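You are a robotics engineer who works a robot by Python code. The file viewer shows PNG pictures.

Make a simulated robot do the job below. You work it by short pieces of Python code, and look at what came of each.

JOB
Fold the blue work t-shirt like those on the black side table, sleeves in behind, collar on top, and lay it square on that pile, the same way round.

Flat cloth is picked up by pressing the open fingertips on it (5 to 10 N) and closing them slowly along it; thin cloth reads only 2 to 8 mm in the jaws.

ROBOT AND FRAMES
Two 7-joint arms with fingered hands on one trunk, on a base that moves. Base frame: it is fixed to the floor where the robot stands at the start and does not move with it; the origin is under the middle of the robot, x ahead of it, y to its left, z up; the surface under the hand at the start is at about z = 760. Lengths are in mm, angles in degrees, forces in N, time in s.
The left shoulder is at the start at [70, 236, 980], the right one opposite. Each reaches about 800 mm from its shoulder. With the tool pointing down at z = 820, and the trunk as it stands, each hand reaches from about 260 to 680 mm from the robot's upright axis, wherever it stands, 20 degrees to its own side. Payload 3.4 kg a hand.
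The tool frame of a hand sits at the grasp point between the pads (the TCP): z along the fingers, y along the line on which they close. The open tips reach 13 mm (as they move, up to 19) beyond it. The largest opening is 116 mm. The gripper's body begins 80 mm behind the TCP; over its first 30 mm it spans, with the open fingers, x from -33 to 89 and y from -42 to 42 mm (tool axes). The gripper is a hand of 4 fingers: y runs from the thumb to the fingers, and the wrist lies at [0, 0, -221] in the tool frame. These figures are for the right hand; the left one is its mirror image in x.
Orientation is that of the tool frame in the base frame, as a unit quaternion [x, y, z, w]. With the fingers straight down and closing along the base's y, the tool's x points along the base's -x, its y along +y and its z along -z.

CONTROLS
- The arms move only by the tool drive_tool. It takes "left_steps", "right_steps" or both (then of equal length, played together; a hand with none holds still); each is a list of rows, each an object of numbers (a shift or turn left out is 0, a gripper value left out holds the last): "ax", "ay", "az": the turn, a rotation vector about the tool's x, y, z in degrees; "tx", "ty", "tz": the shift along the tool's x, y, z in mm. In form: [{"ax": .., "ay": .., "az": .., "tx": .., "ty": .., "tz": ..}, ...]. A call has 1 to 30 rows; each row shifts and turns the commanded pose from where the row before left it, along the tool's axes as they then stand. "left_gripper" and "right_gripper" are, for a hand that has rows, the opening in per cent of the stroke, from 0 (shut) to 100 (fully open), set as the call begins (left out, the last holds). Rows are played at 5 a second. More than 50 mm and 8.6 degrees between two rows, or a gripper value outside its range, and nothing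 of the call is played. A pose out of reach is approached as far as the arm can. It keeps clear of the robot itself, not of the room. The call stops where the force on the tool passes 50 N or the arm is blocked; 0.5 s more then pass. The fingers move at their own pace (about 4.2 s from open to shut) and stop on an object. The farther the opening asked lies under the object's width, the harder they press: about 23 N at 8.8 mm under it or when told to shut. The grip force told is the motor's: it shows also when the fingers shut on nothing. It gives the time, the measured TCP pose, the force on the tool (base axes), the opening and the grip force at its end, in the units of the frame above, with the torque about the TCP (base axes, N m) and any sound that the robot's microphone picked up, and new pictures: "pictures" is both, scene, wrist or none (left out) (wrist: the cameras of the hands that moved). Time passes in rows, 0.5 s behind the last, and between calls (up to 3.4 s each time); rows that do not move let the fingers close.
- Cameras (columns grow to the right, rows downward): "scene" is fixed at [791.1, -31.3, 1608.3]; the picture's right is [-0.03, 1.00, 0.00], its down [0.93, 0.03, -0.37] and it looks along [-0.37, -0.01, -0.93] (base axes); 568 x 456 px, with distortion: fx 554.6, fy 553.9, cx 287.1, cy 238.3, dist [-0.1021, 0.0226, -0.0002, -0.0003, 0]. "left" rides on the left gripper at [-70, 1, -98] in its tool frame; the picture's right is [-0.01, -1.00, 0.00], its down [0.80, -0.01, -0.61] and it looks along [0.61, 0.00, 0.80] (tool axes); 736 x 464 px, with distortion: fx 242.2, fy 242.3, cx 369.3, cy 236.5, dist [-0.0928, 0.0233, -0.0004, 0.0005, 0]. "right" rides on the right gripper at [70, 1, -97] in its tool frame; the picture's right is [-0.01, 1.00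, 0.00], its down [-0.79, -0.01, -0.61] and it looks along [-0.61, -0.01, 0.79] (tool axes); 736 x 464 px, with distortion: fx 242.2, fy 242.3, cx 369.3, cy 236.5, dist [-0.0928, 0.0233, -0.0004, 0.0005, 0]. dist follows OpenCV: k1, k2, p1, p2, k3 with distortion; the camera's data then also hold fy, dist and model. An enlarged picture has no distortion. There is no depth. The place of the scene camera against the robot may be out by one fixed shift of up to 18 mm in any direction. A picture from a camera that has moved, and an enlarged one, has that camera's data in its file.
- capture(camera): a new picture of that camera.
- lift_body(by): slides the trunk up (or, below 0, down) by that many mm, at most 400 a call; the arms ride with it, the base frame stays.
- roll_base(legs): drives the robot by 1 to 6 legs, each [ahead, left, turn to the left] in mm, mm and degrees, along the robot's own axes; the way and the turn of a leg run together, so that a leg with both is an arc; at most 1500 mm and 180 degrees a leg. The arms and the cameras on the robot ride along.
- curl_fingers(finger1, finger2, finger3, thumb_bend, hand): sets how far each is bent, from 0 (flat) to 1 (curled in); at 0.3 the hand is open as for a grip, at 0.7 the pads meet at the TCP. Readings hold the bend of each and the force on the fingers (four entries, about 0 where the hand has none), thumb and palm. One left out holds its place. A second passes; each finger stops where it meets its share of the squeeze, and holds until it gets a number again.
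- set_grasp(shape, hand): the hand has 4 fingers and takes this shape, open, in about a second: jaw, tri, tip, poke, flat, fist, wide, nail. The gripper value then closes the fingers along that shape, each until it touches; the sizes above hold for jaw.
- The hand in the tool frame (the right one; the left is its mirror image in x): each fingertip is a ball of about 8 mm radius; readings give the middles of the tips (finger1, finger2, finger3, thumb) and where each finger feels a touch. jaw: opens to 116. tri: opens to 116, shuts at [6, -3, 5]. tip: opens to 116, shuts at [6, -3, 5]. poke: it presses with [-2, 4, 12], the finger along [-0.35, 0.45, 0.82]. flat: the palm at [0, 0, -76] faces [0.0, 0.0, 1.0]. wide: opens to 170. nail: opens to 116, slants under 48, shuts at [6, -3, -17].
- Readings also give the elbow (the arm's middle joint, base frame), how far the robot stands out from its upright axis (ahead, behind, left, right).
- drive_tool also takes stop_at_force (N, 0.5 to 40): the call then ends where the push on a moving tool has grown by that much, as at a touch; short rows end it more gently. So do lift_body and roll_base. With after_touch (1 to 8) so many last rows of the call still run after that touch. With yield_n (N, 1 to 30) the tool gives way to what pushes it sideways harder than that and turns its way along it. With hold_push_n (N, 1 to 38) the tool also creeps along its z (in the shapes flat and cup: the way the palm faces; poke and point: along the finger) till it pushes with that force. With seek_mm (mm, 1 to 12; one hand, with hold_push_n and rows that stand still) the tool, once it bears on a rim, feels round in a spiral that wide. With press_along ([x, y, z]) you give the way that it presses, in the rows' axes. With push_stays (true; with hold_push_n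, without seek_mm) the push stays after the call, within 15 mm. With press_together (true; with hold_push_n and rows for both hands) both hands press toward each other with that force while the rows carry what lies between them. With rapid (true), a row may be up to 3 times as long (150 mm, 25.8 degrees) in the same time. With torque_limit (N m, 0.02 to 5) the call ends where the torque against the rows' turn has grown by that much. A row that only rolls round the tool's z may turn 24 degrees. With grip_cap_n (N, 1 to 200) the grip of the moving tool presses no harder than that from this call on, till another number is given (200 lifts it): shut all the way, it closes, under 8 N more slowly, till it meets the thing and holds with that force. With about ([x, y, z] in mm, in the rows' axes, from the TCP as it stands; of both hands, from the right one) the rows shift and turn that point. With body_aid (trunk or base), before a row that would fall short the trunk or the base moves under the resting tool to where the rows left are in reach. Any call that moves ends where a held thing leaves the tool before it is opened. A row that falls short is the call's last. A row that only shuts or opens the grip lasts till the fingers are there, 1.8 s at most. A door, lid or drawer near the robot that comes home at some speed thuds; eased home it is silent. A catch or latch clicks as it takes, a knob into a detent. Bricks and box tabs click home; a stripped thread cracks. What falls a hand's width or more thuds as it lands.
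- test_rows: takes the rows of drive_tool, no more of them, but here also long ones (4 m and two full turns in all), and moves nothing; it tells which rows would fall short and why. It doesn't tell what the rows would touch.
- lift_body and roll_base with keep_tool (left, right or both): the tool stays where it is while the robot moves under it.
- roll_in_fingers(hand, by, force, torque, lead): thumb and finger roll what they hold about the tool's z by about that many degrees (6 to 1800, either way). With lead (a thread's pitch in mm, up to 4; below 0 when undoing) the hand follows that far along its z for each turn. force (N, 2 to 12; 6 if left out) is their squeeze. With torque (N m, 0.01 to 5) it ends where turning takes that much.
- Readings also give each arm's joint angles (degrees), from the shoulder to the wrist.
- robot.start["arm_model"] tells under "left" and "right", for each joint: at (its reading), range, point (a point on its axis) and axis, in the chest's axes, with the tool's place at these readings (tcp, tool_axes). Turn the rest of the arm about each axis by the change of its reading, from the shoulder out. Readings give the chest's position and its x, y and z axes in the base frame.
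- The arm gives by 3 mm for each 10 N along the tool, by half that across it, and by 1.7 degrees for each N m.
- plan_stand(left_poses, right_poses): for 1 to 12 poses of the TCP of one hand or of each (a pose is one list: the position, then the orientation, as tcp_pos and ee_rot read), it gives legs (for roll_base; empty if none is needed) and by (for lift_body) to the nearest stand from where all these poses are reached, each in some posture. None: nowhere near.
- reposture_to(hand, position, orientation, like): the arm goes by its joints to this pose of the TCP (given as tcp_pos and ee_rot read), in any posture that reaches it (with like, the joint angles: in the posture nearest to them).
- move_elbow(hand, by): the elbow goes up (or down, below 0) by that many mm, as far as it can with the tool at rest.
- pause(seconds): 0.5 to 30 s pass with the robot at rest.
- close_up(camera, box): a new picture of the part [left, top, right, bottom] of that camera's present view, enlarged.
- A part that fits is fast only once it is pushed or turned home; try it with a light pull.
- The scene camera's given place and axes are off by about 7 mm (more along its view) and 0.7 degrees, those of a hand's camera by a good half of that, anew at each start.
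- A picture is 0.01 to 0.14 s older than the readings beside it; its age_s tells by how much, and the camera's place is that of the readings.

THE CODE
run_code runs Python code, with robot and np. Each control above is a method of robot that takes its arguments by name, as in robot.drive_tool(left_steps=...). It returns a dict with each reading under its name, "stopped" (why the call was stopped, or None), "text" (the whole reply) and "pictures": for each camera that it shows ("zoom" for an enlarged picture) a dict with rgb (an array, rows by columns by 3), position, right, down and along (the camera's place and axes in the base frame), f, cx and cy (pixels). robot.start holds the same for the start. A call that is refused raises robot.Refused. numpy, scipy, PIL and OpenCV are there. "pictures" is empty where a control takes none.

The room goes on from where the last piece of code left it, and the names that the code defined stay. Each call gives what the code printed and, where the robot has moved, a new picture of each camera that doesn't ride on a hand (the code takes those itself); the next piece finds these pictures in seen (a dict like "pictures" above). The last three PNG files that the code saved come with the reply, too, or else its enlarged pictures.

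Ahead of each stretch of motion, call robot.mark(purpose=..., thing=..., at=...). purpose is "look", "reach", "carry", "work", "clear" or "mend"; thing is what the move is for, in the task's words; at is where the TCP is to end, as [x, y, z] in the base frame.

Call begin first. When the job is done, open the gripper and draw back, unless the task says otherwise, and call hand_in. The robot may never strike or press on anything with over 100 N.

Request:
begin()

```text
The code runs in /workdir/runs/start0.
time_s: 0.0
left_tcp_pos: [542.0, 138.6, 1074.7]
left_ee_rot: [0.0, 1.0, 0.0, -0.001]
left_force: [0.0, 0.0, 0.0]
left_wrist_torque: [0.0, 0.0, 0.0]
left_finger_gap: 115.9
left_gripper_force: 0.1
left_shape: jaw
left_bend: [0.3, 0.3, 0.3, 0.3]
left_finger forces: [0.1, 0.0, 0.0, 0.1, 0.0, 0.0]
left_fingertips: [[-19.0, 65.9, 5.5], [18.7, 66.2, 5.3], [19.0, -65.4, 5.0], [-18.7, -66.1, 4.7]]
left_joint angles: [131.3, 2.7, -120.2, 27.3, -47.3, 115.1, -67.0]
left_elbow: [286.0, 224.0, 1151.0]
right_tcp_pos: [356.8, -255.7, 1048.1]
right_ee_rot: [-0.001, 1.0, -0.001, 0.0]
right_force: [0.0, 0.0, 0.0]
right_wrist_torque: [0.0, 0.0, 0.0]
right_finger_gap: 115.9
right_gripper_force: 0.0
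right_shape: jaw
right_bend: [0.3, 0.3, 0.3, 0.3]
right_finger forces: [0.0, 0.1, 0.0, 0.0, 0.0, 0.1]
right_fingertips: [[19.1, 66.0, 5.0], [-19.2, 66.4, 4.7], [-19.3, -66.5, 5.3], [18.8, -66.1, 5.2]]
right_joint angles: [-8.6, 132.3, 44.3, 102.6, 139.4, -104.3, -50.3]
right_elbow: [120.0, -425.0, 1173.9]
trunk travel left (down, up): [-487.0, 453.0]
robot x, y, heading: [-1.5, 1.2, 0.1]
stands out: [640.0, 260.0, 300.0, 500.0]
chest position: [2.4, -0.8, 980.3]
chest axes: [[1.0, 0.0, -0.0025], [0.0, 1.0, 0.0008], [0.0025, -0.0008, 1.0]]
at 0 s; pictures: scene
```

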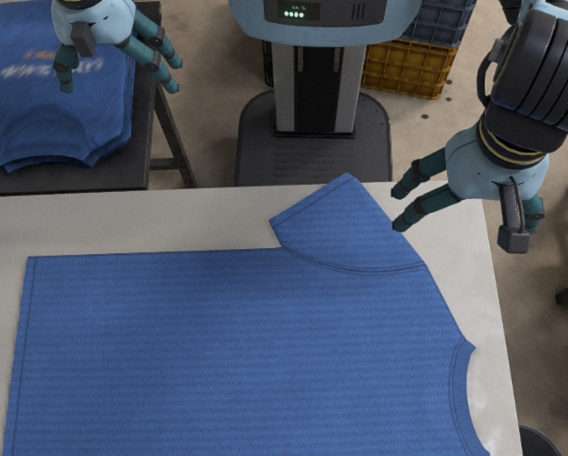

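```python
import numpy as np, cv2
from PIL import Image
print(robot.start.keys())
for k,v in robot.start.items():
    if k not in('pictures','text'): print(k, v)
def save(p,name,scale=1):
    im=Image.fromarray(p['rgb'].astype(np.uint8))
    if scale!=1: im=im.resize((int(im.width*scale),int(im.height*scale)),Image.LANCZOS)
    im.save(name)
P={}
for c in ['scene','left','right']:
    r=robot.capture(camera=c)
    P[c]=r['pictures'][c]
    print(c,{k:v for k,v in P[c].items() if k!='rgb'})
    save(P[c],c+'.png',2)
```

```text
dict_keys(['stopped', 'text', 'time_s', 'left_tcp_pos', 'left_ee_rot', 'left_force', 'left_wrist_torque', 'left_finger_gap', 'left_gripper_force', 'left_shape', 'left_bend', 'left_finger forces', 'left_fingertips', 'left_joint angles', 'left_elbow', 'right_tcp_pos', 'right_ee_rot', 'right_force', 'right_wrist_torque', 'right_finger_gap', 'right_gripper_force', 'right_shape', 'right_bend', 'right_finger forces', 'right_fingertips', 'right_joint angles', 'right_elbow', 'trunk travel left (down, up)', 'robot x, y, heading', 'stands out', 'chest position', 'chest axes', 'pictures', 'arm_model'])
stopped None
time_s 0.0
left_tcp_pos [542.0, 138.6, 1074.7]
left_ee_rot [0.0, 1.0, 0.0, -0.001]
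left_force [0.0, 0.0, 0.0]
left_wrist_torque [0.0, 0.0, 0.0]
left_finger_gap 115.9
left_gripper_force 0.1
left_shape jaw
left_bend [0.3, 0.3, 0.3, 0.3]
left_finger forces [0.1, 0.0, 0.0, 0.1, 0.0, 0.0]
left_fingertips [[-19.0, 65.9, 5.5], [18.7, 66.2, 5.3], [19.0, -65.4, 5.0], [-18.7, -66.1, 4.7]]
left_joint angles [131.3, 2.7, -120.2, 27.3, -47.3, 115.1, -67.0]
left_elbow [286.0, 224.0, 1151.0]
right_tcp_pos [356.8, -255.7, 1048.1]
right_ee_rot [-0.001, 1.0, -0.001, 0.0]
right_force [0.0, 0.0, 0.0]
right_wrist_torque [0.0, 0.0, 0.0]
right_finger_gap 115.9
right_gripper_force 0.0
right_shape jaw
right_bend [0.3, 0.3, 0.3, 0.3]
right_finger forces [0.0, 0.1, 0.0, 0.0, 0.0, 0.1]
right_fingertips [[19.1, 66.0, 5.0], [-19.2, 66.4, 4.7], [-19.3, -66.5, 5.3], [18.8, -66.1, 5.2]]
right_joint angles [-8.6, 132.3, 44.3, 102.6, 139.4, -104.3, -50.3]
right_elbow [120.0, -425.0, 1173.9]
trunk travel left (down, up) [-487.0, 453.0]
robot x, y, heading [-1.5, 1.2, 0.1]
stands out [640.0, 260.0, 300.0, 500.0]
chest position [2.4, -0.8, 980.3]
chest axes [[1.0, 0.0, -0.0025], [0.0, 1.0, 0.0008], [0.0025, -0.0008, 1.0]]
arm_model {'left': {'at': [131.31, 2.71, -120.15, 27.28, -47.34, 115.1, -67.01], 'range': [[-66.0, 170.0], [-23.0, 147.0], [-147.0, 147.0], [2.0, 144.0], [-164.0, 164.0], [-115.0, 115.0], [-172.0, 172.0]], 'point': [[67.6, 170.0, 0.1], [67.6, 236.9, 0.1], [129.0, 240.8, 54.3], [282.7, 225.1, 170.9], [364.1, 213.4, 230.0], [535.8, 140.5, 318.3], [536.0, 140.4, 263.3]], 'axis': [[0.0, -1.0, 0.0008], [-0.662, 0.0006, 0.7495], [-0.7487, -0.0477, -0.6612], [0.5546, 0.5012, -0.6642], [-0.8318, 0.3536, -0.4278], [0.3908, 0.9205, 0.0008], [-0.004, 0.0009, 1.0]], 'slides': [False, False, False, False, False, False, False], 'tcp': [536.7, 140.3, 96.9], 'tool_axes': [[-1.0, 0.0003,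 -0.004], [0.0003, 1.0, -0.0009], [0.004, -0.0009, -1.0]]}, 'right': {'at': [-8.56, 132.32, 44.26, 102.61, 139.42, -104.33, -50.33], 'range': [[-66.0, 170.0], [-23.0, 147.0], [-147.0, 147.0], [2.0, 144.0], [-164.0, 164.0], [-115.0, 115.0], [-172.0, 172.0]], 'point': [[67.6, -168.4, 0.4], [67.6, -235.3, 0.4], [75.7, -295.9, 55.1], [117.0, -423.9, 194.4], [196.9, -381.4, 239.9], [350.3, -253.4, 291.5], [350.6, -253.6, 236.5]], 'axis': [[0.0, -1.0, 0.0008], [-0.9892, 0.0001, 0.1463], [0.0985, -0.7388, 0.6667], [-0.6129, 0.4827, 0.6255], [0.7435, 0.6202, 0.25], [0.6394, -0.7689, 0.0057], [0.0056, -0.0028, -1.0]], 'slides': [False, False, False, False, False, False, False], 'tcp': [351.6, -254.0, 70.0], 'tool_axes': [[-1.0, -0.0014, -0.0056], [-0.0014, 1.0, -0.0028], [0.0056, -0.0028, -1.0]]}}
scene {'position': array([ 791.1,  -31.3, 1608.3]), 'right': array([-0.0314,  0.9995,  0.    ]), 'down': array([ 0.9283,  0.0292, -0.3706]), 'along': array([-0.3704, -0.0116, -0.9288]), 'f': 554.6, 'cx': 287.1, 'cy': 238.3, 'fy': 553.9, 'dist': array([-0.1021,  0.0226, -0.0002, -0.0003,  0.    ]), 'model': 'radial', 'age_s': 0.091}
left {'position': array([ 612. ,  139.1, 1172.4]), 'right': array([ 8.3e-03, -1.0e+00, -7.0e-04]), 'down': array([-0.7952, -0.007 ,  0.6064]), 'along': array([-0.6064, -0.0045, -0.7952]), 'f': 242.2, 'cx': 369.3, 'cy': 236.5, 'fy': 242.3, 'dist': array([-0.0928,  0.0233, -0.0004,  0.0005,  0.    ]), 'model': 'radial', 'age_s': 0.03}
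right {'position': array([ 286.8, -255.1, 1145.6]), 'right': array([ 0.008 ,  1.    , -0.0012]), 'down': array([ 0.7935, -0.0056,  0.6086]), 'along': array([ 0.6086, -0.0058, -0.7935]), 'f': 242.2, 'cx': 369.3, 'cy': 236.5, 'fy': 242.3, 'dist': array([-0.0928,  0.0233, -0.0004,  0.0005,  0.    ]), 'model': 'radial', 'age_s': 0.015}
at 0 s; pictures: scene.png, left.png, right.png
```

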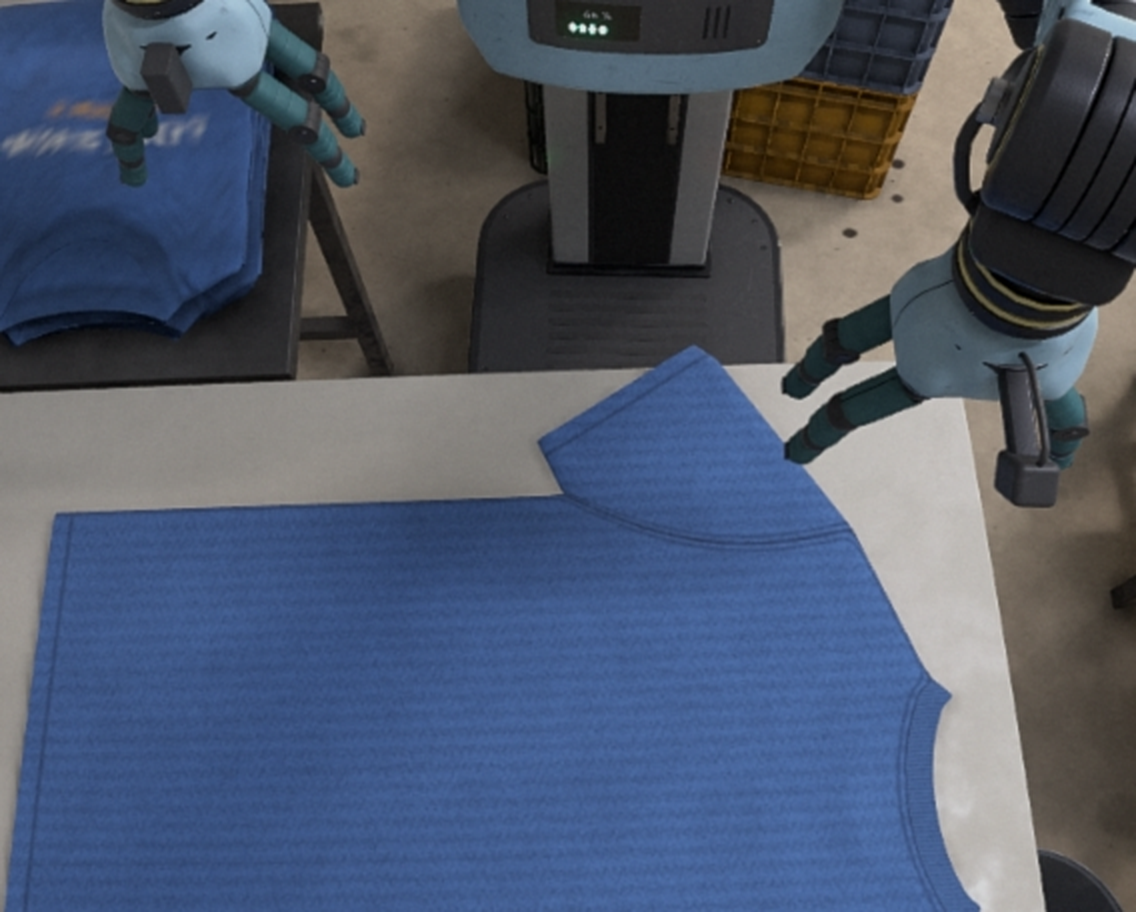

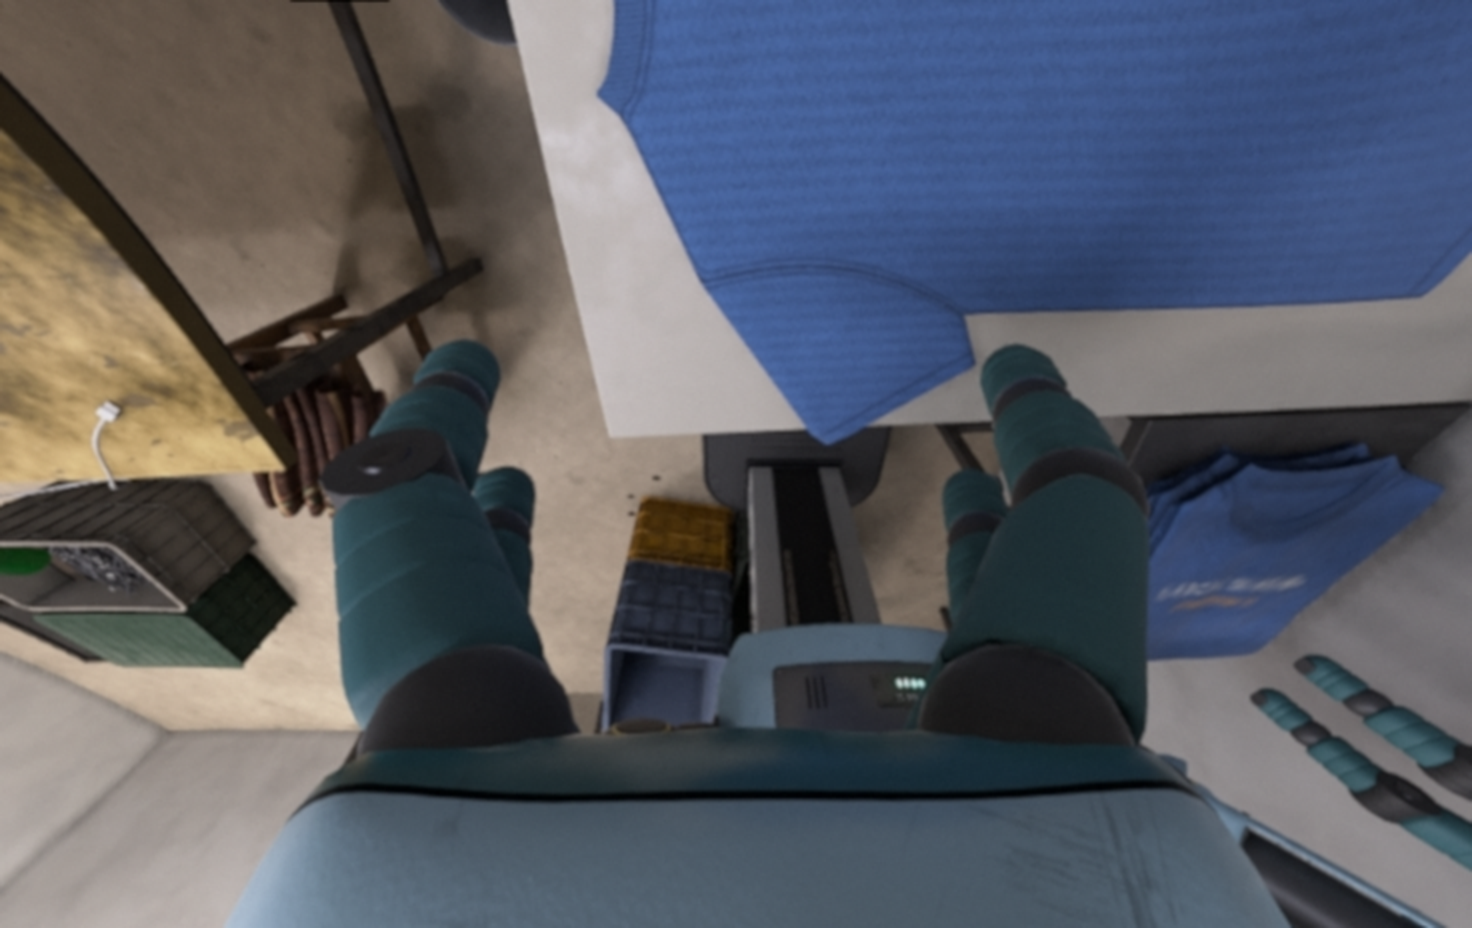

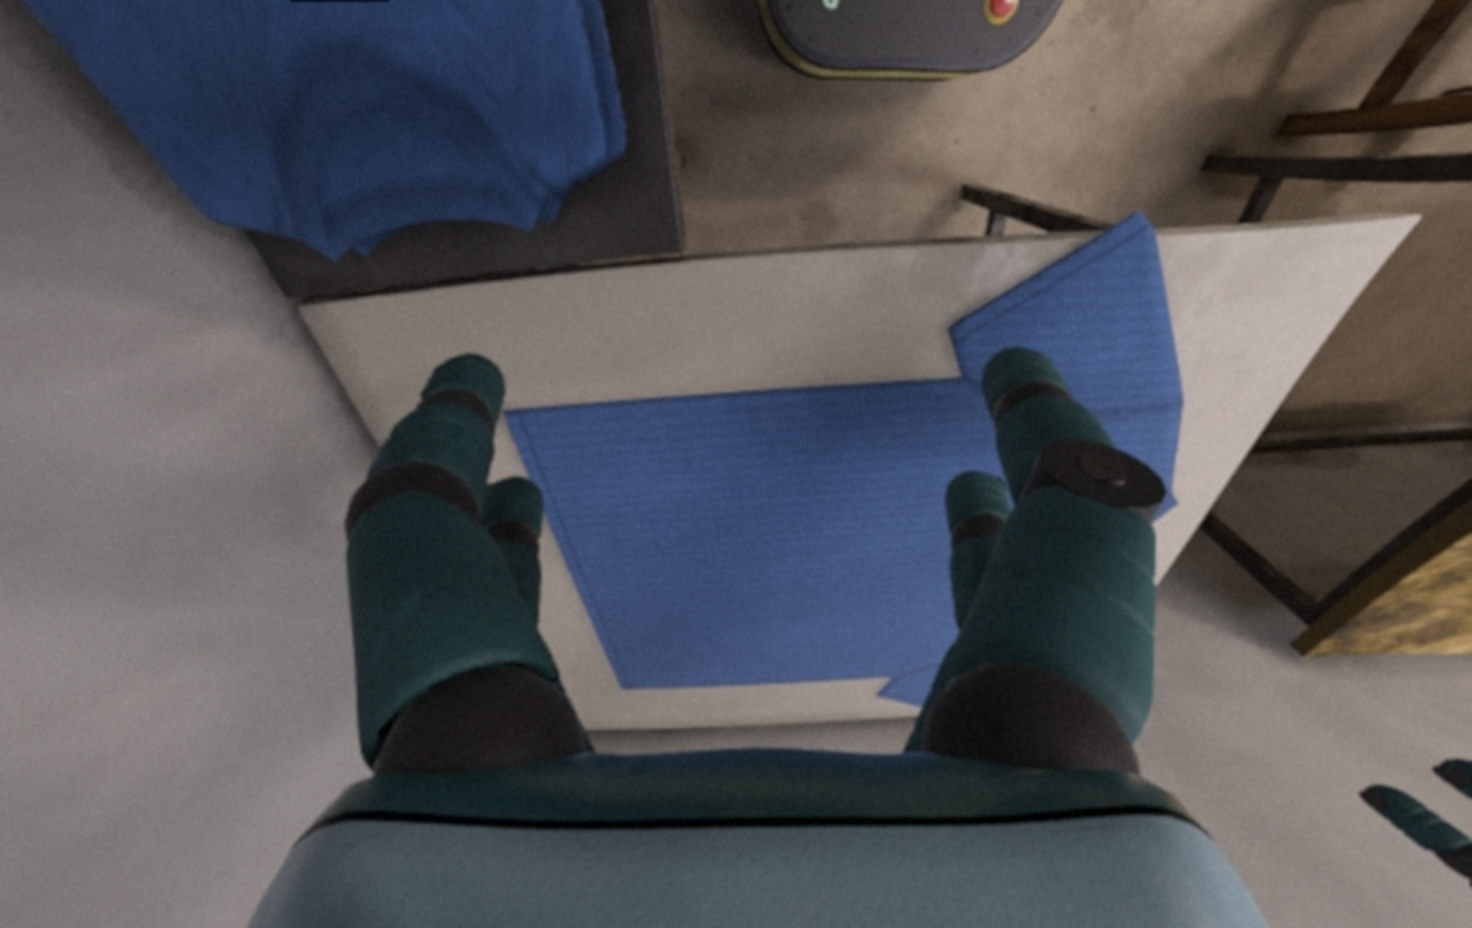

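```python
def K(p):
    return np.array([[p['f'],0,p['cx']],[0,p.get('fy',p['f']),p['cy']],[0,0,1]],float)
def Rm(p):
    return np.array([p['right'],p['down'],p['along']],float)
def dist(p):
    return np.array(p.get('dist',np.zeros(5)),float)
def proj(p,X):
    X=np.asarray(X,float).reshape(-1,3)
    c=(X-p['position'])@Rm(p).T
    z=np.maximum(c[:,2],1e-6)
    x=c[:,0]/z;y=c[:,1]/z
    k1,k2,p1,p2,k3=dist(p)
    r2=x*x+y*y
    s=1+k1*r2+k2*r2**2+k3*r2**3
    xd=x*s+2*p1*x*y+p2*(r2+2*x*x); yd=y*s+p1*(r2+2*y*y)+2*p2*x*y
    uv=np.stack([p['f']*xd+p['cx'],p.get('fy',p['f'])*yd+p['cy']],1)
    uv[c[:,2]<1]=-1000
    return uv
def ray(p,u,v):
    xy=cv2.undistortPointsIter(np.array([[[u,v]]],float),K(p),dist(p),None,None,(cv2.TERM_CRITERIA_COUNT|cv2.TERM_CRITERIA_EPS,100,1e-9))[0,0]
    d=np.array([xy[0],xy[1],1])@Rm(p)
    return d/np.linalg.norm(d)
def bp(p,u,v,z):
    d=ray(p,u,v); t=(z-p['position'][2])/d[2]
    return p['position']+t*d
def tri(obs):
    A=np.zeros((3,3));b=np.zeros(3)
    for p,u,v in obs:
        d=ray(p,u,v);M=np.eye(3)-np.outer(d,d);A+=M;b+=M@p['position']
    X=np.linalg.solve(A,b)
    return X,[np.linalg.norm(np.cross(X-p['position'],ray(p,u,v))) for p,u,v in obs]
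def ortho(p,z,xr,yr,s=1.0,grid=100,name=None,gain=1.0):
    # rows: x increasing downward; cols: y increasing right (like the scene camera)
    xs=np.arange(xr[0],xr[1],1/s);ys=np.arange(yr[0],yr[1],1/s)
    XX,YY=np.meshgrid(xs,ys,indexing='ij')
    uv=proj(p,np.stack([XX.ravel(),YY.ravel(),np.full(XX.size,z)],1)).reshape(*XX.shape,2).astype(np.float32)
    im=cv2.remap(p['rgb'].astype(np.uint8),uv[...,0],uv[...,1],cv2.INTER_CUBIC)
    im=np.clip(im.astype(float)*gain,0,255).astype(np.uint8)
    if grid:
        ov=im.copy()
        for x in range(int(np.ceil(xr[0]/grid))*grid,xr[1],grid):
            r=int((x-xr[0])*s);cv2.line(ov,(0,r),(im.shape[1],r),(255,255,0),1)
        for y in range(int(np.ceil(yr[0]/grid))*grid,yr[1],grid):
            c=int((y-yr[0])*s);cv2.line(ov,(c,0),(c,im.shape[0]),(255,255,0),1)
        im=cv2.addWeighted(ov,0.35,im,0.65,0)
        for x in range(int(np.ceil(xr[0]/grid))*grid,xr[1],grid):
            cv2.putText(im,str(x),(2,int((x-xr[0])*s)-2),cv2.FONT_HERSHEY_SIMPLEX,0.45,(255,255,0),1)
        for y in range(int(np.ceil(yr[0]/grid))*grid,yr[1],grid):
            cv2.putText(im,str(y),(int((y-yr[0])*s)+2,12),cv2.FONT_HERSHEY_SIMPLEX,0.45,(255,255,0),1)
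    if name: Image.fromarray(im).save(name)
    return im
P0=dict(P)
for c in P: ortho(P[c],760,(-200,1200),(-850,450),0.9,name='o_'+c+'.png',gain=1.2)
```

```text
at 0 s; pictures: o_scene.png, o_left.png, o_right.png
```

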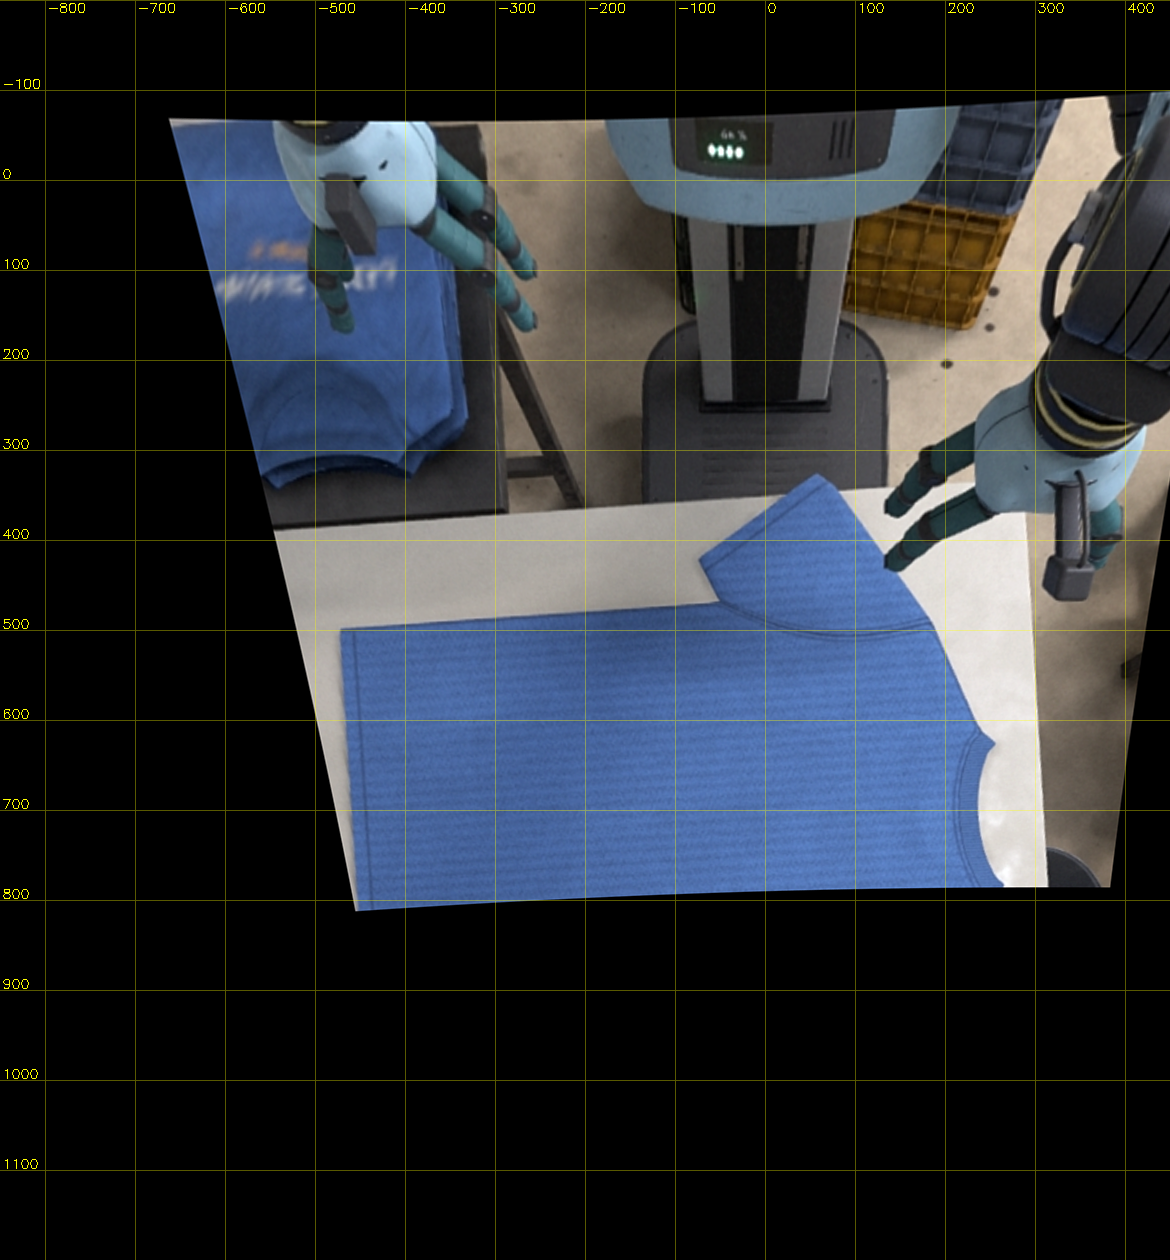

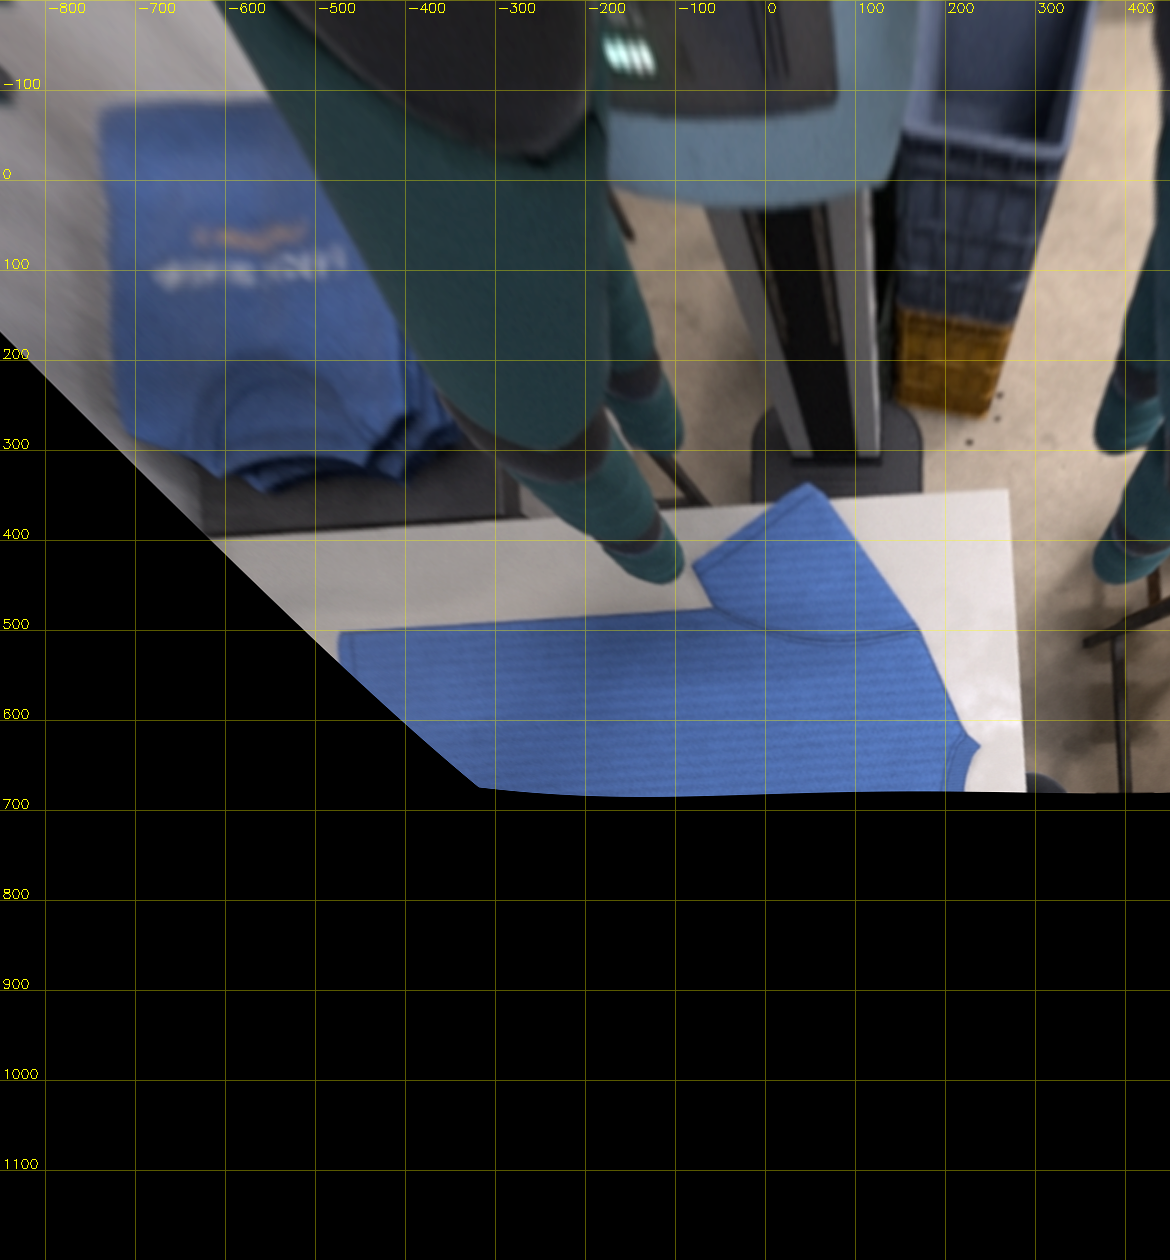

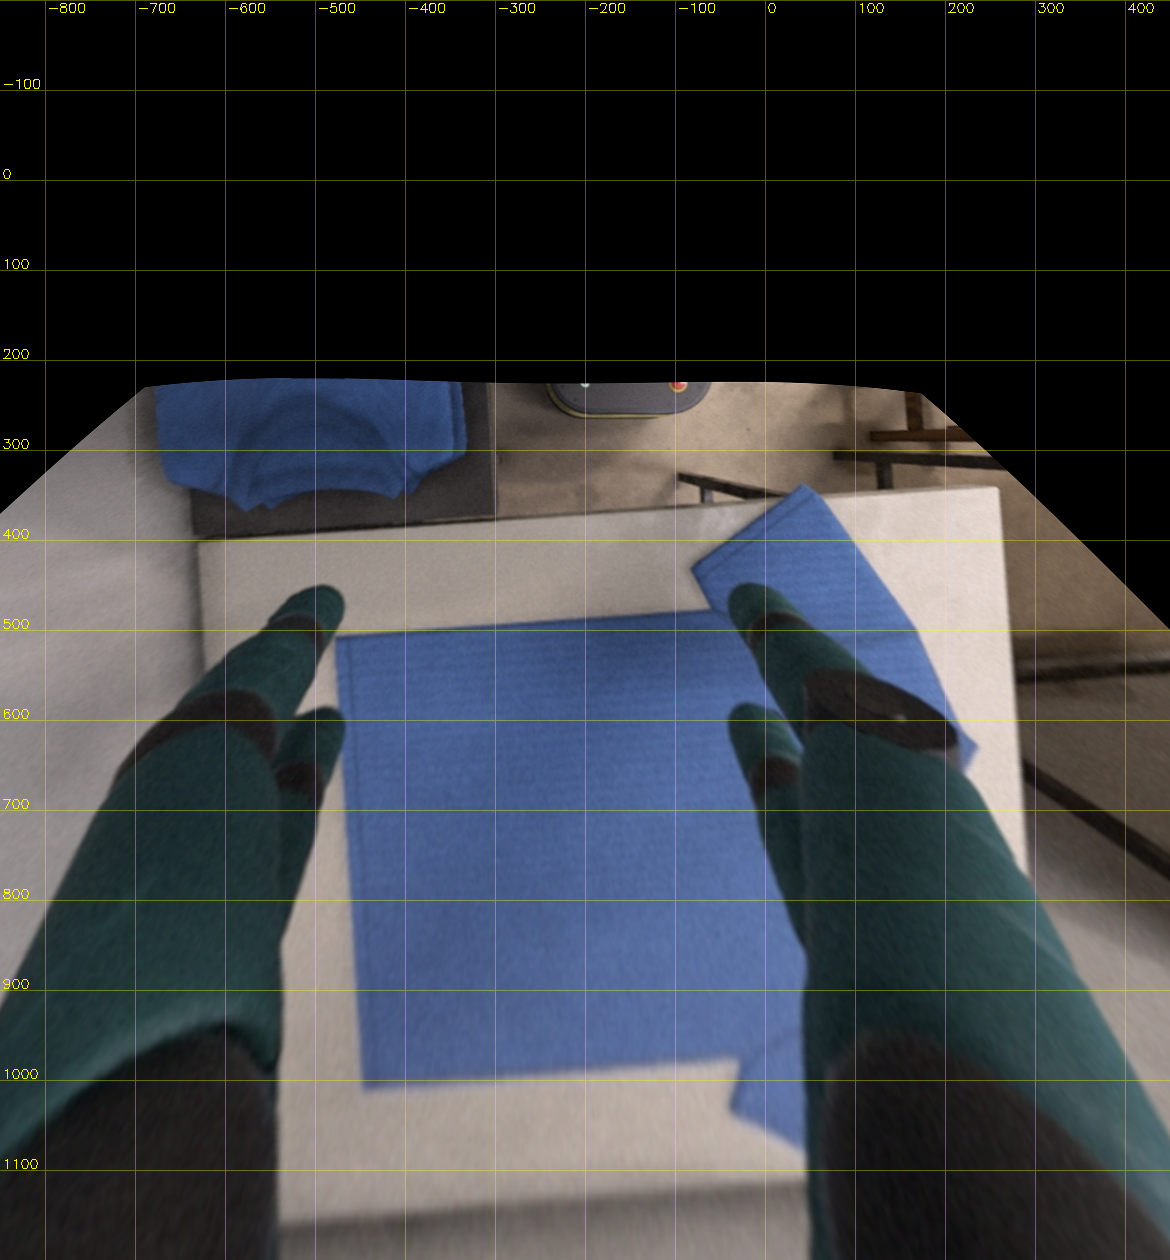

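```python
Z={}
def zoom(cam,box,name,gain=1.0):
    r=robot.close_up(camera=cam,box=box)
    p=r['pictures']['zoom']
    im=np.clip(p['rgb'].astype(float)*gain,0,255).astype(np.uint8)
    Image.fromarray(im).save(name)
    print(name,p['rgb'].shape,{k:v for k,v in p.items() if k!='rgb'})
    return p
Z['s_pile']=zoom('scene',[0,0,200,210],'z1.png',1.6)
Z['l_pile']=zoom('left',[550,190,736,350],'z2.png',1.5)
Z['r_pile']=zoom('right',[0,0,360,170],'z3.png',1.8)
```

```text
z1.png (453, 568, 3) {'position': array([ 791.1,  -31.3, 1608.3]), 'right': array([-0.0314,  0.9995,  0.    ]), 'down': array([ 0.9283,  0.0292, -0.3706]), 'along': array([-0.3704, -0.0116, -0.9288]), 'f': 1135.8, 'cx': 643.4, 'cy': 511.3, 'age_s': 0.091}
z2.png (461, 736, 3) {'position': array([ 612. ,  139.1, 1172.4]), 'right': array([ 8.3e-03, -1.0e+00, -7.0e-04]), 'down': array([-0.7952, -0.007 ,  0.6064]), 'along': array([-0.6064, -0.0045, -0.7952]), 'f': 635.3, 'cx': -353.4, 'cy': 132.9, 'age_s': 0.03}
z3.png (461, 736, 3) {'position': array([ 286.8, -255.1, 1145.6]), 'right': array([ 0.008 ,  1.    , -0.0012]), 'down': array([ 0.7935, -0.0056,  0.6086]), 'along': array([ 0.6086, -0.0058, -0.7935]), 'f': 455.5, 'cx': 753.6, 'cy': 488.9, 'age_s': 0.015}
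at 0 s; pictures: z1.png, z2.png, z3.png
```

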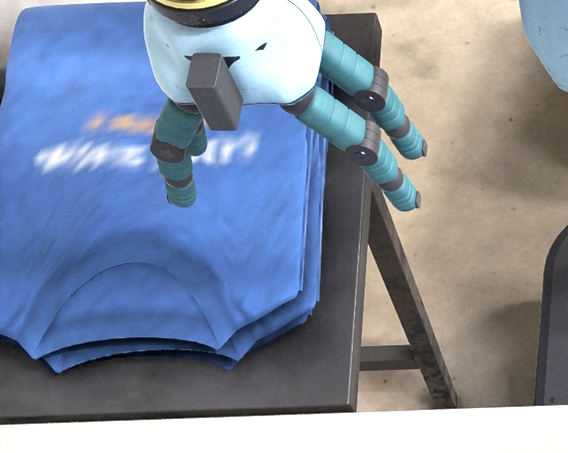

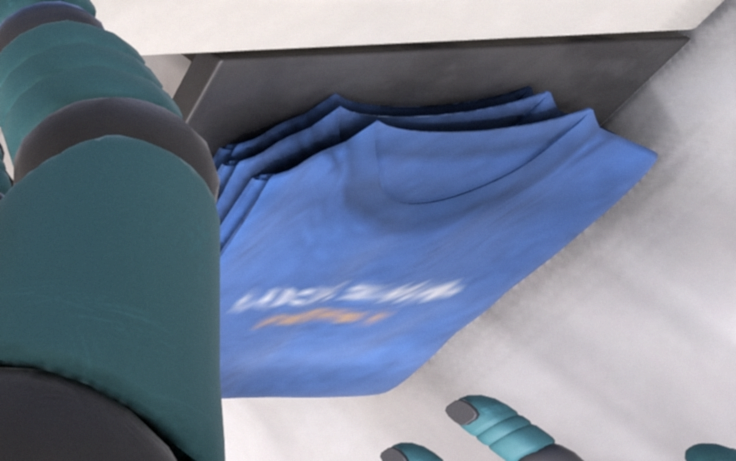

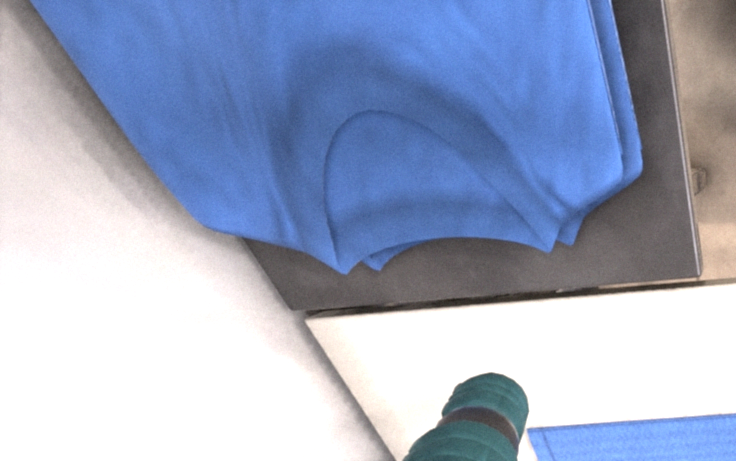

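```python
s,l,r=Z['s_pile'],Z['l_pile'],Z['r_pile']
print('tipA',tri([(l,592,109),(r,346,274)]), tri([(s,36,359),(l,592,109),(r,346,274)]))
print('tipB',tri([(l,378,121),(r,549,252)]), tri([(s,216,351),(l,378,121),(r,549,252)]))
print('shA',tri([(l,657,155),(r,207,228)]))
print('shB',tri([(l,268,176),(r,622,178)]),tri([(s,302,290),(r,622,178)]))
print('botA',tri([(s,18,8),(l,385,393)]))
print('side table corner',tri([(s,357,406),(r,698,275)]),tri([(l,220,55),(r,698,275)]))
S,L,R=P0['scene'],P0['left'],P0['right']
feat={'hem_near':[(55,514),(1422,296),(504,411)],'sl_low':[(538,442),(974,363),(948,328)],'sl_top':[(696,345),(828,445),(1140,211)],'armpit':[(563,494),(965,315),(962,378)],'shoulder':[(851,526),(704,285),(1183,402)],'collar':[(951,696),(598,94),(1177,503)]}
for k,v in feat.items():
    o=[(p,(a[0]-.5)/2,(a[1]-.5)/2) for p,a in zip((S,L,R),v)]
    print(k,tri(o[1:])[0].round(1),[bp(*x,762).round(1) for x in o])
for k,a in {'hem_far':(622,688),'armpit_far':(890,678),'sl_low_far':(878,694)}.items():
    print(k,bp(R,(a[0]-.5)/2,(a[1]-.5)/2,762).round(1))
```

```text
tipA (array([ 357.51369102, -538.52890202,  802.31214331]), [np.float64(2.062185156059835), np.float64(2.0621851560599245)]) (array([ 356.8319953 , -534.33548741,  805.61171769]), [np.float64(2.3392801070606253), np.float64(2.66165813788836), np.float64(2.9589982259049066)])
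tipB (array([ 345.19495989, -394.12072204,  801.22913107]), [np.float64(1.6990044786135101), np.float64(1.6990044786134522)]) (array([ 344.37032794, -391.78409198,  803.9202882 ]), [np.float64(2.5998643199509677), np.float64(2.1319270623658864), np.float64(2.7766725220217237)])
shA (array([ 326.75396023, -599.2988772 ,  816.00421291]), [np.float64(2.766928076064533), np.float64(2.7669280760646635)])
shB (array([ 302.29368762, -333.24988513,  811.92471046]), [np.float64(3.1442386868110983), np.float64(3.1442386868110987)]) (array([ 302.29930789, -323.99721957,  835.277604  ]), [np.float64(5.72955266541999), np.float64(5.729552665419968)])
botA (array([   2.3372693 , -628.43567769,  814.2283112 ]), [np.float64(4.079938415303922), np.float64(4.079938415304031)])
side table corner (array([ 368.03829125, -291.5715217 ,  762.0514758 ]), [np.float64(8.241123311512407), np.float64(8.241123311512265)]) (array([ 371.07906733, -299.61240065,  752.53161703]), [np.float64(1.6701934887821266), np.float64(1.6701934887820042)])
hem_near [ 503.8 -473.2  762.2] [array([ 500.1, -471.2,  762. ]), array([ 502.7, -469.5,  762. ]), array([ 506.4, -475.7,  762. ])]
sl_low [430.1 -82.  760.1] [array([423.1, -73.4, 762. ]), array([429.7, -79.9, 762. ]), array([430.7, -84. , 762. ])]
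sl_top [336.6  44.9 759.9] [array([327.2,  59.1, 762. ]), array([336.5,  46.2, 762. ]), array([337.5,  41.9, 762. ])]
armpit [475.3 -59.5 762. ] [array([468.8, -51. , 762. ]), array([474.5, -58.8, 762. ]), array([476.2, -60.2, 762. ])]
shoulder [497.  166.6 762.6] [array([489.4, 183.9, 762. ]), array([495.6, 167.6, 762. ]), array([498.3, 166. , 762. ])]
collar [629.  237.8 758.8] [array([626.8, 254.6, 762. ]), array([628.4, 237.4, 762. ]), array([626.5, 233.3, 762. ])]
hem_far [1003.6 -445.   762. ]
armpit_far [977.2 -30.1 762. ]
sl_low_far [1026.2  -39.8  762. ]
at 0 s; pictures: none, as the robot has not moved
```

```python
Z['r_floor']=zoom('right',[330,0,736,240],'z1.png',1.8)
Z['l_floor']=zoom('left',[280,170,560,370],'z2.png',1.6)
Z['s_robot']=zoom('scene',[140,0,440,220],'z3.png',1.6)
q=[0,1,0,0]
for x in (700,800,850,900,950,1000,1050):
    try:
        r=robot.plan_stand(left_poses=[[x,120,775]+q],right_poses=[[x+20,-400,775]+q])
        print(x,r['text'] if isinstance(r,dict) else r)
    except Exception as e: print(x,e)
```

```text
z1.png (461, 736, 3) {'position': array([ 286.8, -255.1, 1145.6]), 'right': array([ 0.008 ,  1.    , -0.0012]), 'down': array([ 0.7935, -0.0056,  0.6086]), 'along': array([ 0.6086, -0.0058, -0.7935]), 'f': 404.7, 'cx': 71.1, 'cy': 434.4, 'age_s': 0.015}
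z2.png (461, 736, 3) {'position': array([ 612. ,  139.1, 1172.4]), 'right': array([ 8.3e-03, -1.0e+00, -7.0e-04]), 'down': array([-0.7952, -0.007 ,  0.6064]), 'along': array([-0.6064, -0.0045, -0.7952]), 'f': 520.6, 'cx': 247.1, 'cy': 151.3, 'age_s': 0.03}
z3.png (453, 568, 3) {'position': array([ 791.1,  -31.3, 1608.3]), 'right': array([-0.0314,  0.9995,  0.    ]), 'down': array([ 0.9283,  0.0292, -0.3706]), 'along': array([-0.3704, -0.0116, -0.9288]), 'f': 1022.7, 'cx': 278.2, 'cy': 462.1, 'age_s': 0.091}
700 legs: [[225.0, -75.0, 0.0]]
by: 0.0
800 legs: [[225.0, -75.0, 0.0]]
by: 0.0
850 legs: None
by: None
900 legs: None
by: None
950 legs: None
by: None
1000 legs: None
by: None
1050 legs: None
by: None
at 0 s; pictures: scene, z1.png, z2.png, z3.png
```

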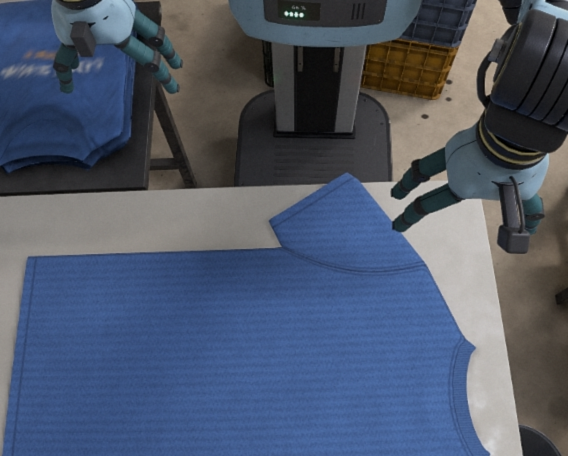

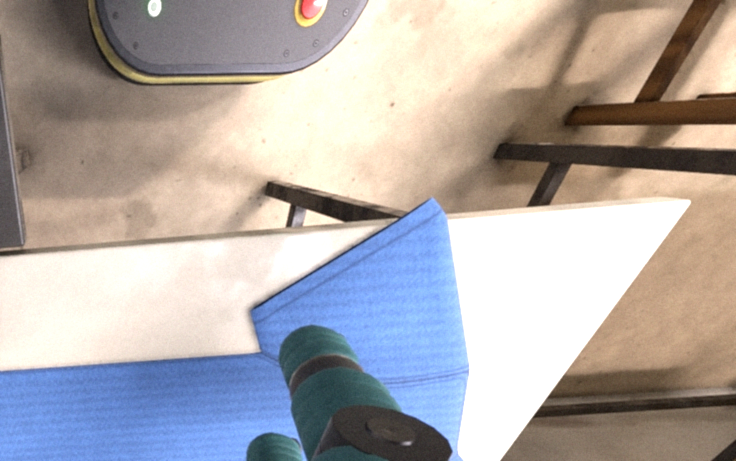

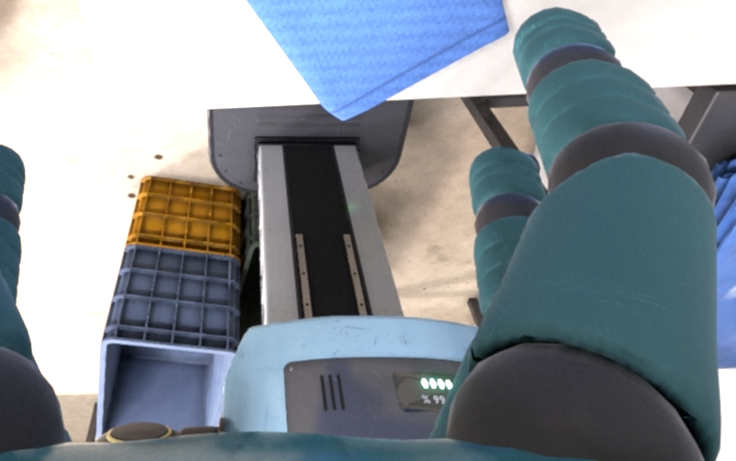

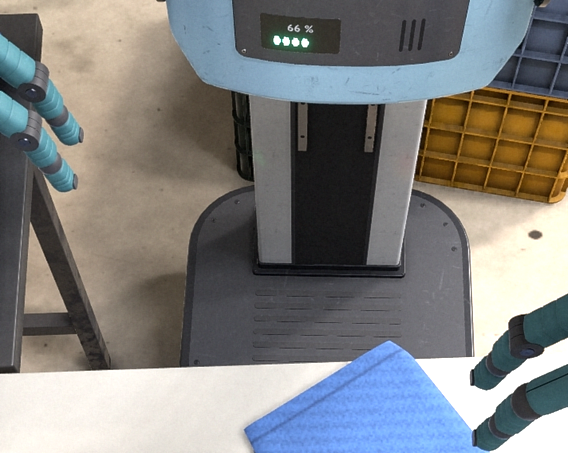

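```python
rf,lf,sr=Z['r_floor'],Z['l_floor'],Z['s_robot']
print('table foot',bp(rf,270,190,0).round(), 'other table foot',bp(rf,497,152,0).round())
print('col bottom L',tri([(sr,401,264),(lf,259,146)]),'R',tri([(sr,260,264),(lf,357,146)]))
for nm,(a,b) in {'panel LL':((455,55),(286,362))}.items(): print(nm,tri([(sr,*a),(lf,*b)]))
print('chest front',tri([(sr,335,103),(lf,345,317)]))
print('led',tri([(sr,277,42),(lf,457,384)]))
print('base front', bp(rf,180,83,100).round(), bp(rf,90,20,100).round())
print('side foot', bp(sr,108,368,100).round(),bp(sr,108,368,300).round(),tri([(sr,72,322),(lf,492,104)]), bp(rf,28,158,0).round())
print('table corners', bp(R,1421/2,215/2,760).round(), bp(R,299/2,306/2,760).round(), bp(L,610/2,436/2,760).round())
from scipy.spatial.transform import Rotation as Rot
AM=robot.start['arm_model']
def fk(h,q,full=False):
    m=AM[h];Rr=np.eye(3);t=np.zeros(3);pts=[];axs=[]
    for i in range(7):
        a=np.array(m['axis'][i]);a=a/np.linalg.norm(a);p=np.array(m['point'][i])
        pts.append(Rr@p+t);axs.append(Rr@a)
        Ri=Rot.from_rotvec(a*np.radians(q[i]-m['at'][i])).as_matrix()
        t=t+Rr@(p-Ri@p);Rr=Rr@Ri
    P_=Rr@np.array(m['tcp'])+t;O=Rr@np.array(m['tool_axes']).T
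    return (P_,O,np.array(pts),np.array(axs)) if full else (P_,O)
for h in AM:
    p,O,pts,axs=fk(h,AM[h]['at'],True)
    print(h,p,np.linalg.norm(pts[3]-pts[1]),np.linalg.norm(pts[5]-pts[3]),np.linalg.norm(p-pts[5]))
```

```text
table foot [418. 227.   0.] other table foot [346. 732.   0.]
col bottom L (array([-15.03270479, 115.13291553, 346.04753822]), [np.float64(9.314822864731171), np.float64(9.314822864731093)]) R (array([-20.82033544, -85.57431383, 331.73316497]), [np.float64(6.148655485480163), np.float64(6.148655485480164)])
panel LL (array([ 98.93045614, 101.13335999, 874.77371808]), [np.float64(9.065839558552591), np.float64(9.065839558552504)])
chest front (array([ 62.00288745,   8.59520238, 780.93599233]), [np.float64(6.6252508286911995), np.float64(6.625250828691267)])
led (array([131.42641615, -58.96053631, 916.9020891 ]), [np.float64(8.971630645312437), np.float64(8.971630645312425)])
base front [225. -43. 100.] [ 137. -221.  100.]
side foot [  31. -336.  100.] [ 132. -295.  300.] (array([  49.30956575, -361.03179485,  275.8164239 ]), [np.float64(3.286943924650639), np.float64(3.286943924650745)]) [ 349. -358.    0.]
table corners [342. 258. 760.] [ 402. -628.  760.] [344. 268. 760.]
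left [536.7 140.3  96.9] 274.917969583656 304.86641336821606 221.4019195942077
right [ 351.6 -254.    70. ] 275.0387609047132 304.8402040413961 221.50462749116554
at 0 s; pictures: none, as the robot has not moved
```

```python
print('crate bottom', bp(sr,566,201,0).round(), bp(sr,420,182,0).round(), bp(lf,143,177,0).round(), bp(lf,242,187,0).round())
print('crate tri',tri([(sr,566,201),(lf,143,177)]))
print('green crate', bp(sr,240,180,0).round(), bp(lf,255,197,0).round())
Z['l_sl']=zoom('left',[290,0,520,240],'z1.png',1.0)
Z['r_hem']=zoom('right',[200,150,400,380],'z2.png',1.4)
Z['s_sl']=zoom('scene',[250,150,520,456],'z3.png',1.2)
```

```text
crate bottom [-397.  474.   -0.] [-432.  200.    0.] [-380.  438.    0.] [-416.  147.    0.]
crate tri (array([-307.79983059,  426.75093041,  102.37986938]), [np.float64(16.876880636290355), np.float64(16.87688063629015)])
green crate [-426. -142.    0.] [-456.  107.    0.]
z1.png (461, 736, 3) {'position': array([ 612. ,  139.1, 1172.4]), 'right': array([ 8.3e-03, -1.0e+00, -7.0e-04]), 'down': array([-0.7952, -0.007 ,  0.6064]), 'along': array([-0.6064, -0.0045, -0.7952]), 'f': 425.0, 'cx': 298.9, 'cy': 454.2, 'age_s': 0.03}
z2.png (461, 736, 3) {'position': array([ 286.8, -255.1, 1145.6]), 'right': array([ 0.008 ,  1.    , -0.0012]), 'down': array([ 0.7935, -0.0056,  0.6086]), 'along': array([ 0.6086, -0.0058, -0.7935]), 'f': 454.5, 'cx': 509.0, 'cy': 171.2, 'age_s': 0.015}
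z3.png (453, 568, 3) {'position': array([ 791.1,  -31.3, 1608.3]), 'right': array([-0.0314,  0.9995,  0.    ]), 'down': array([ 0.9283,  0.0292, -0.3706]), 'along': array([-0.3704, -0.0116, -0.9288]), 'f': 795.4, 'cx': 138.0, 'cy': 129.4, 'age_s': 0.091}
at 0 s; pictures: z1.png, z2.png, z3.png
```

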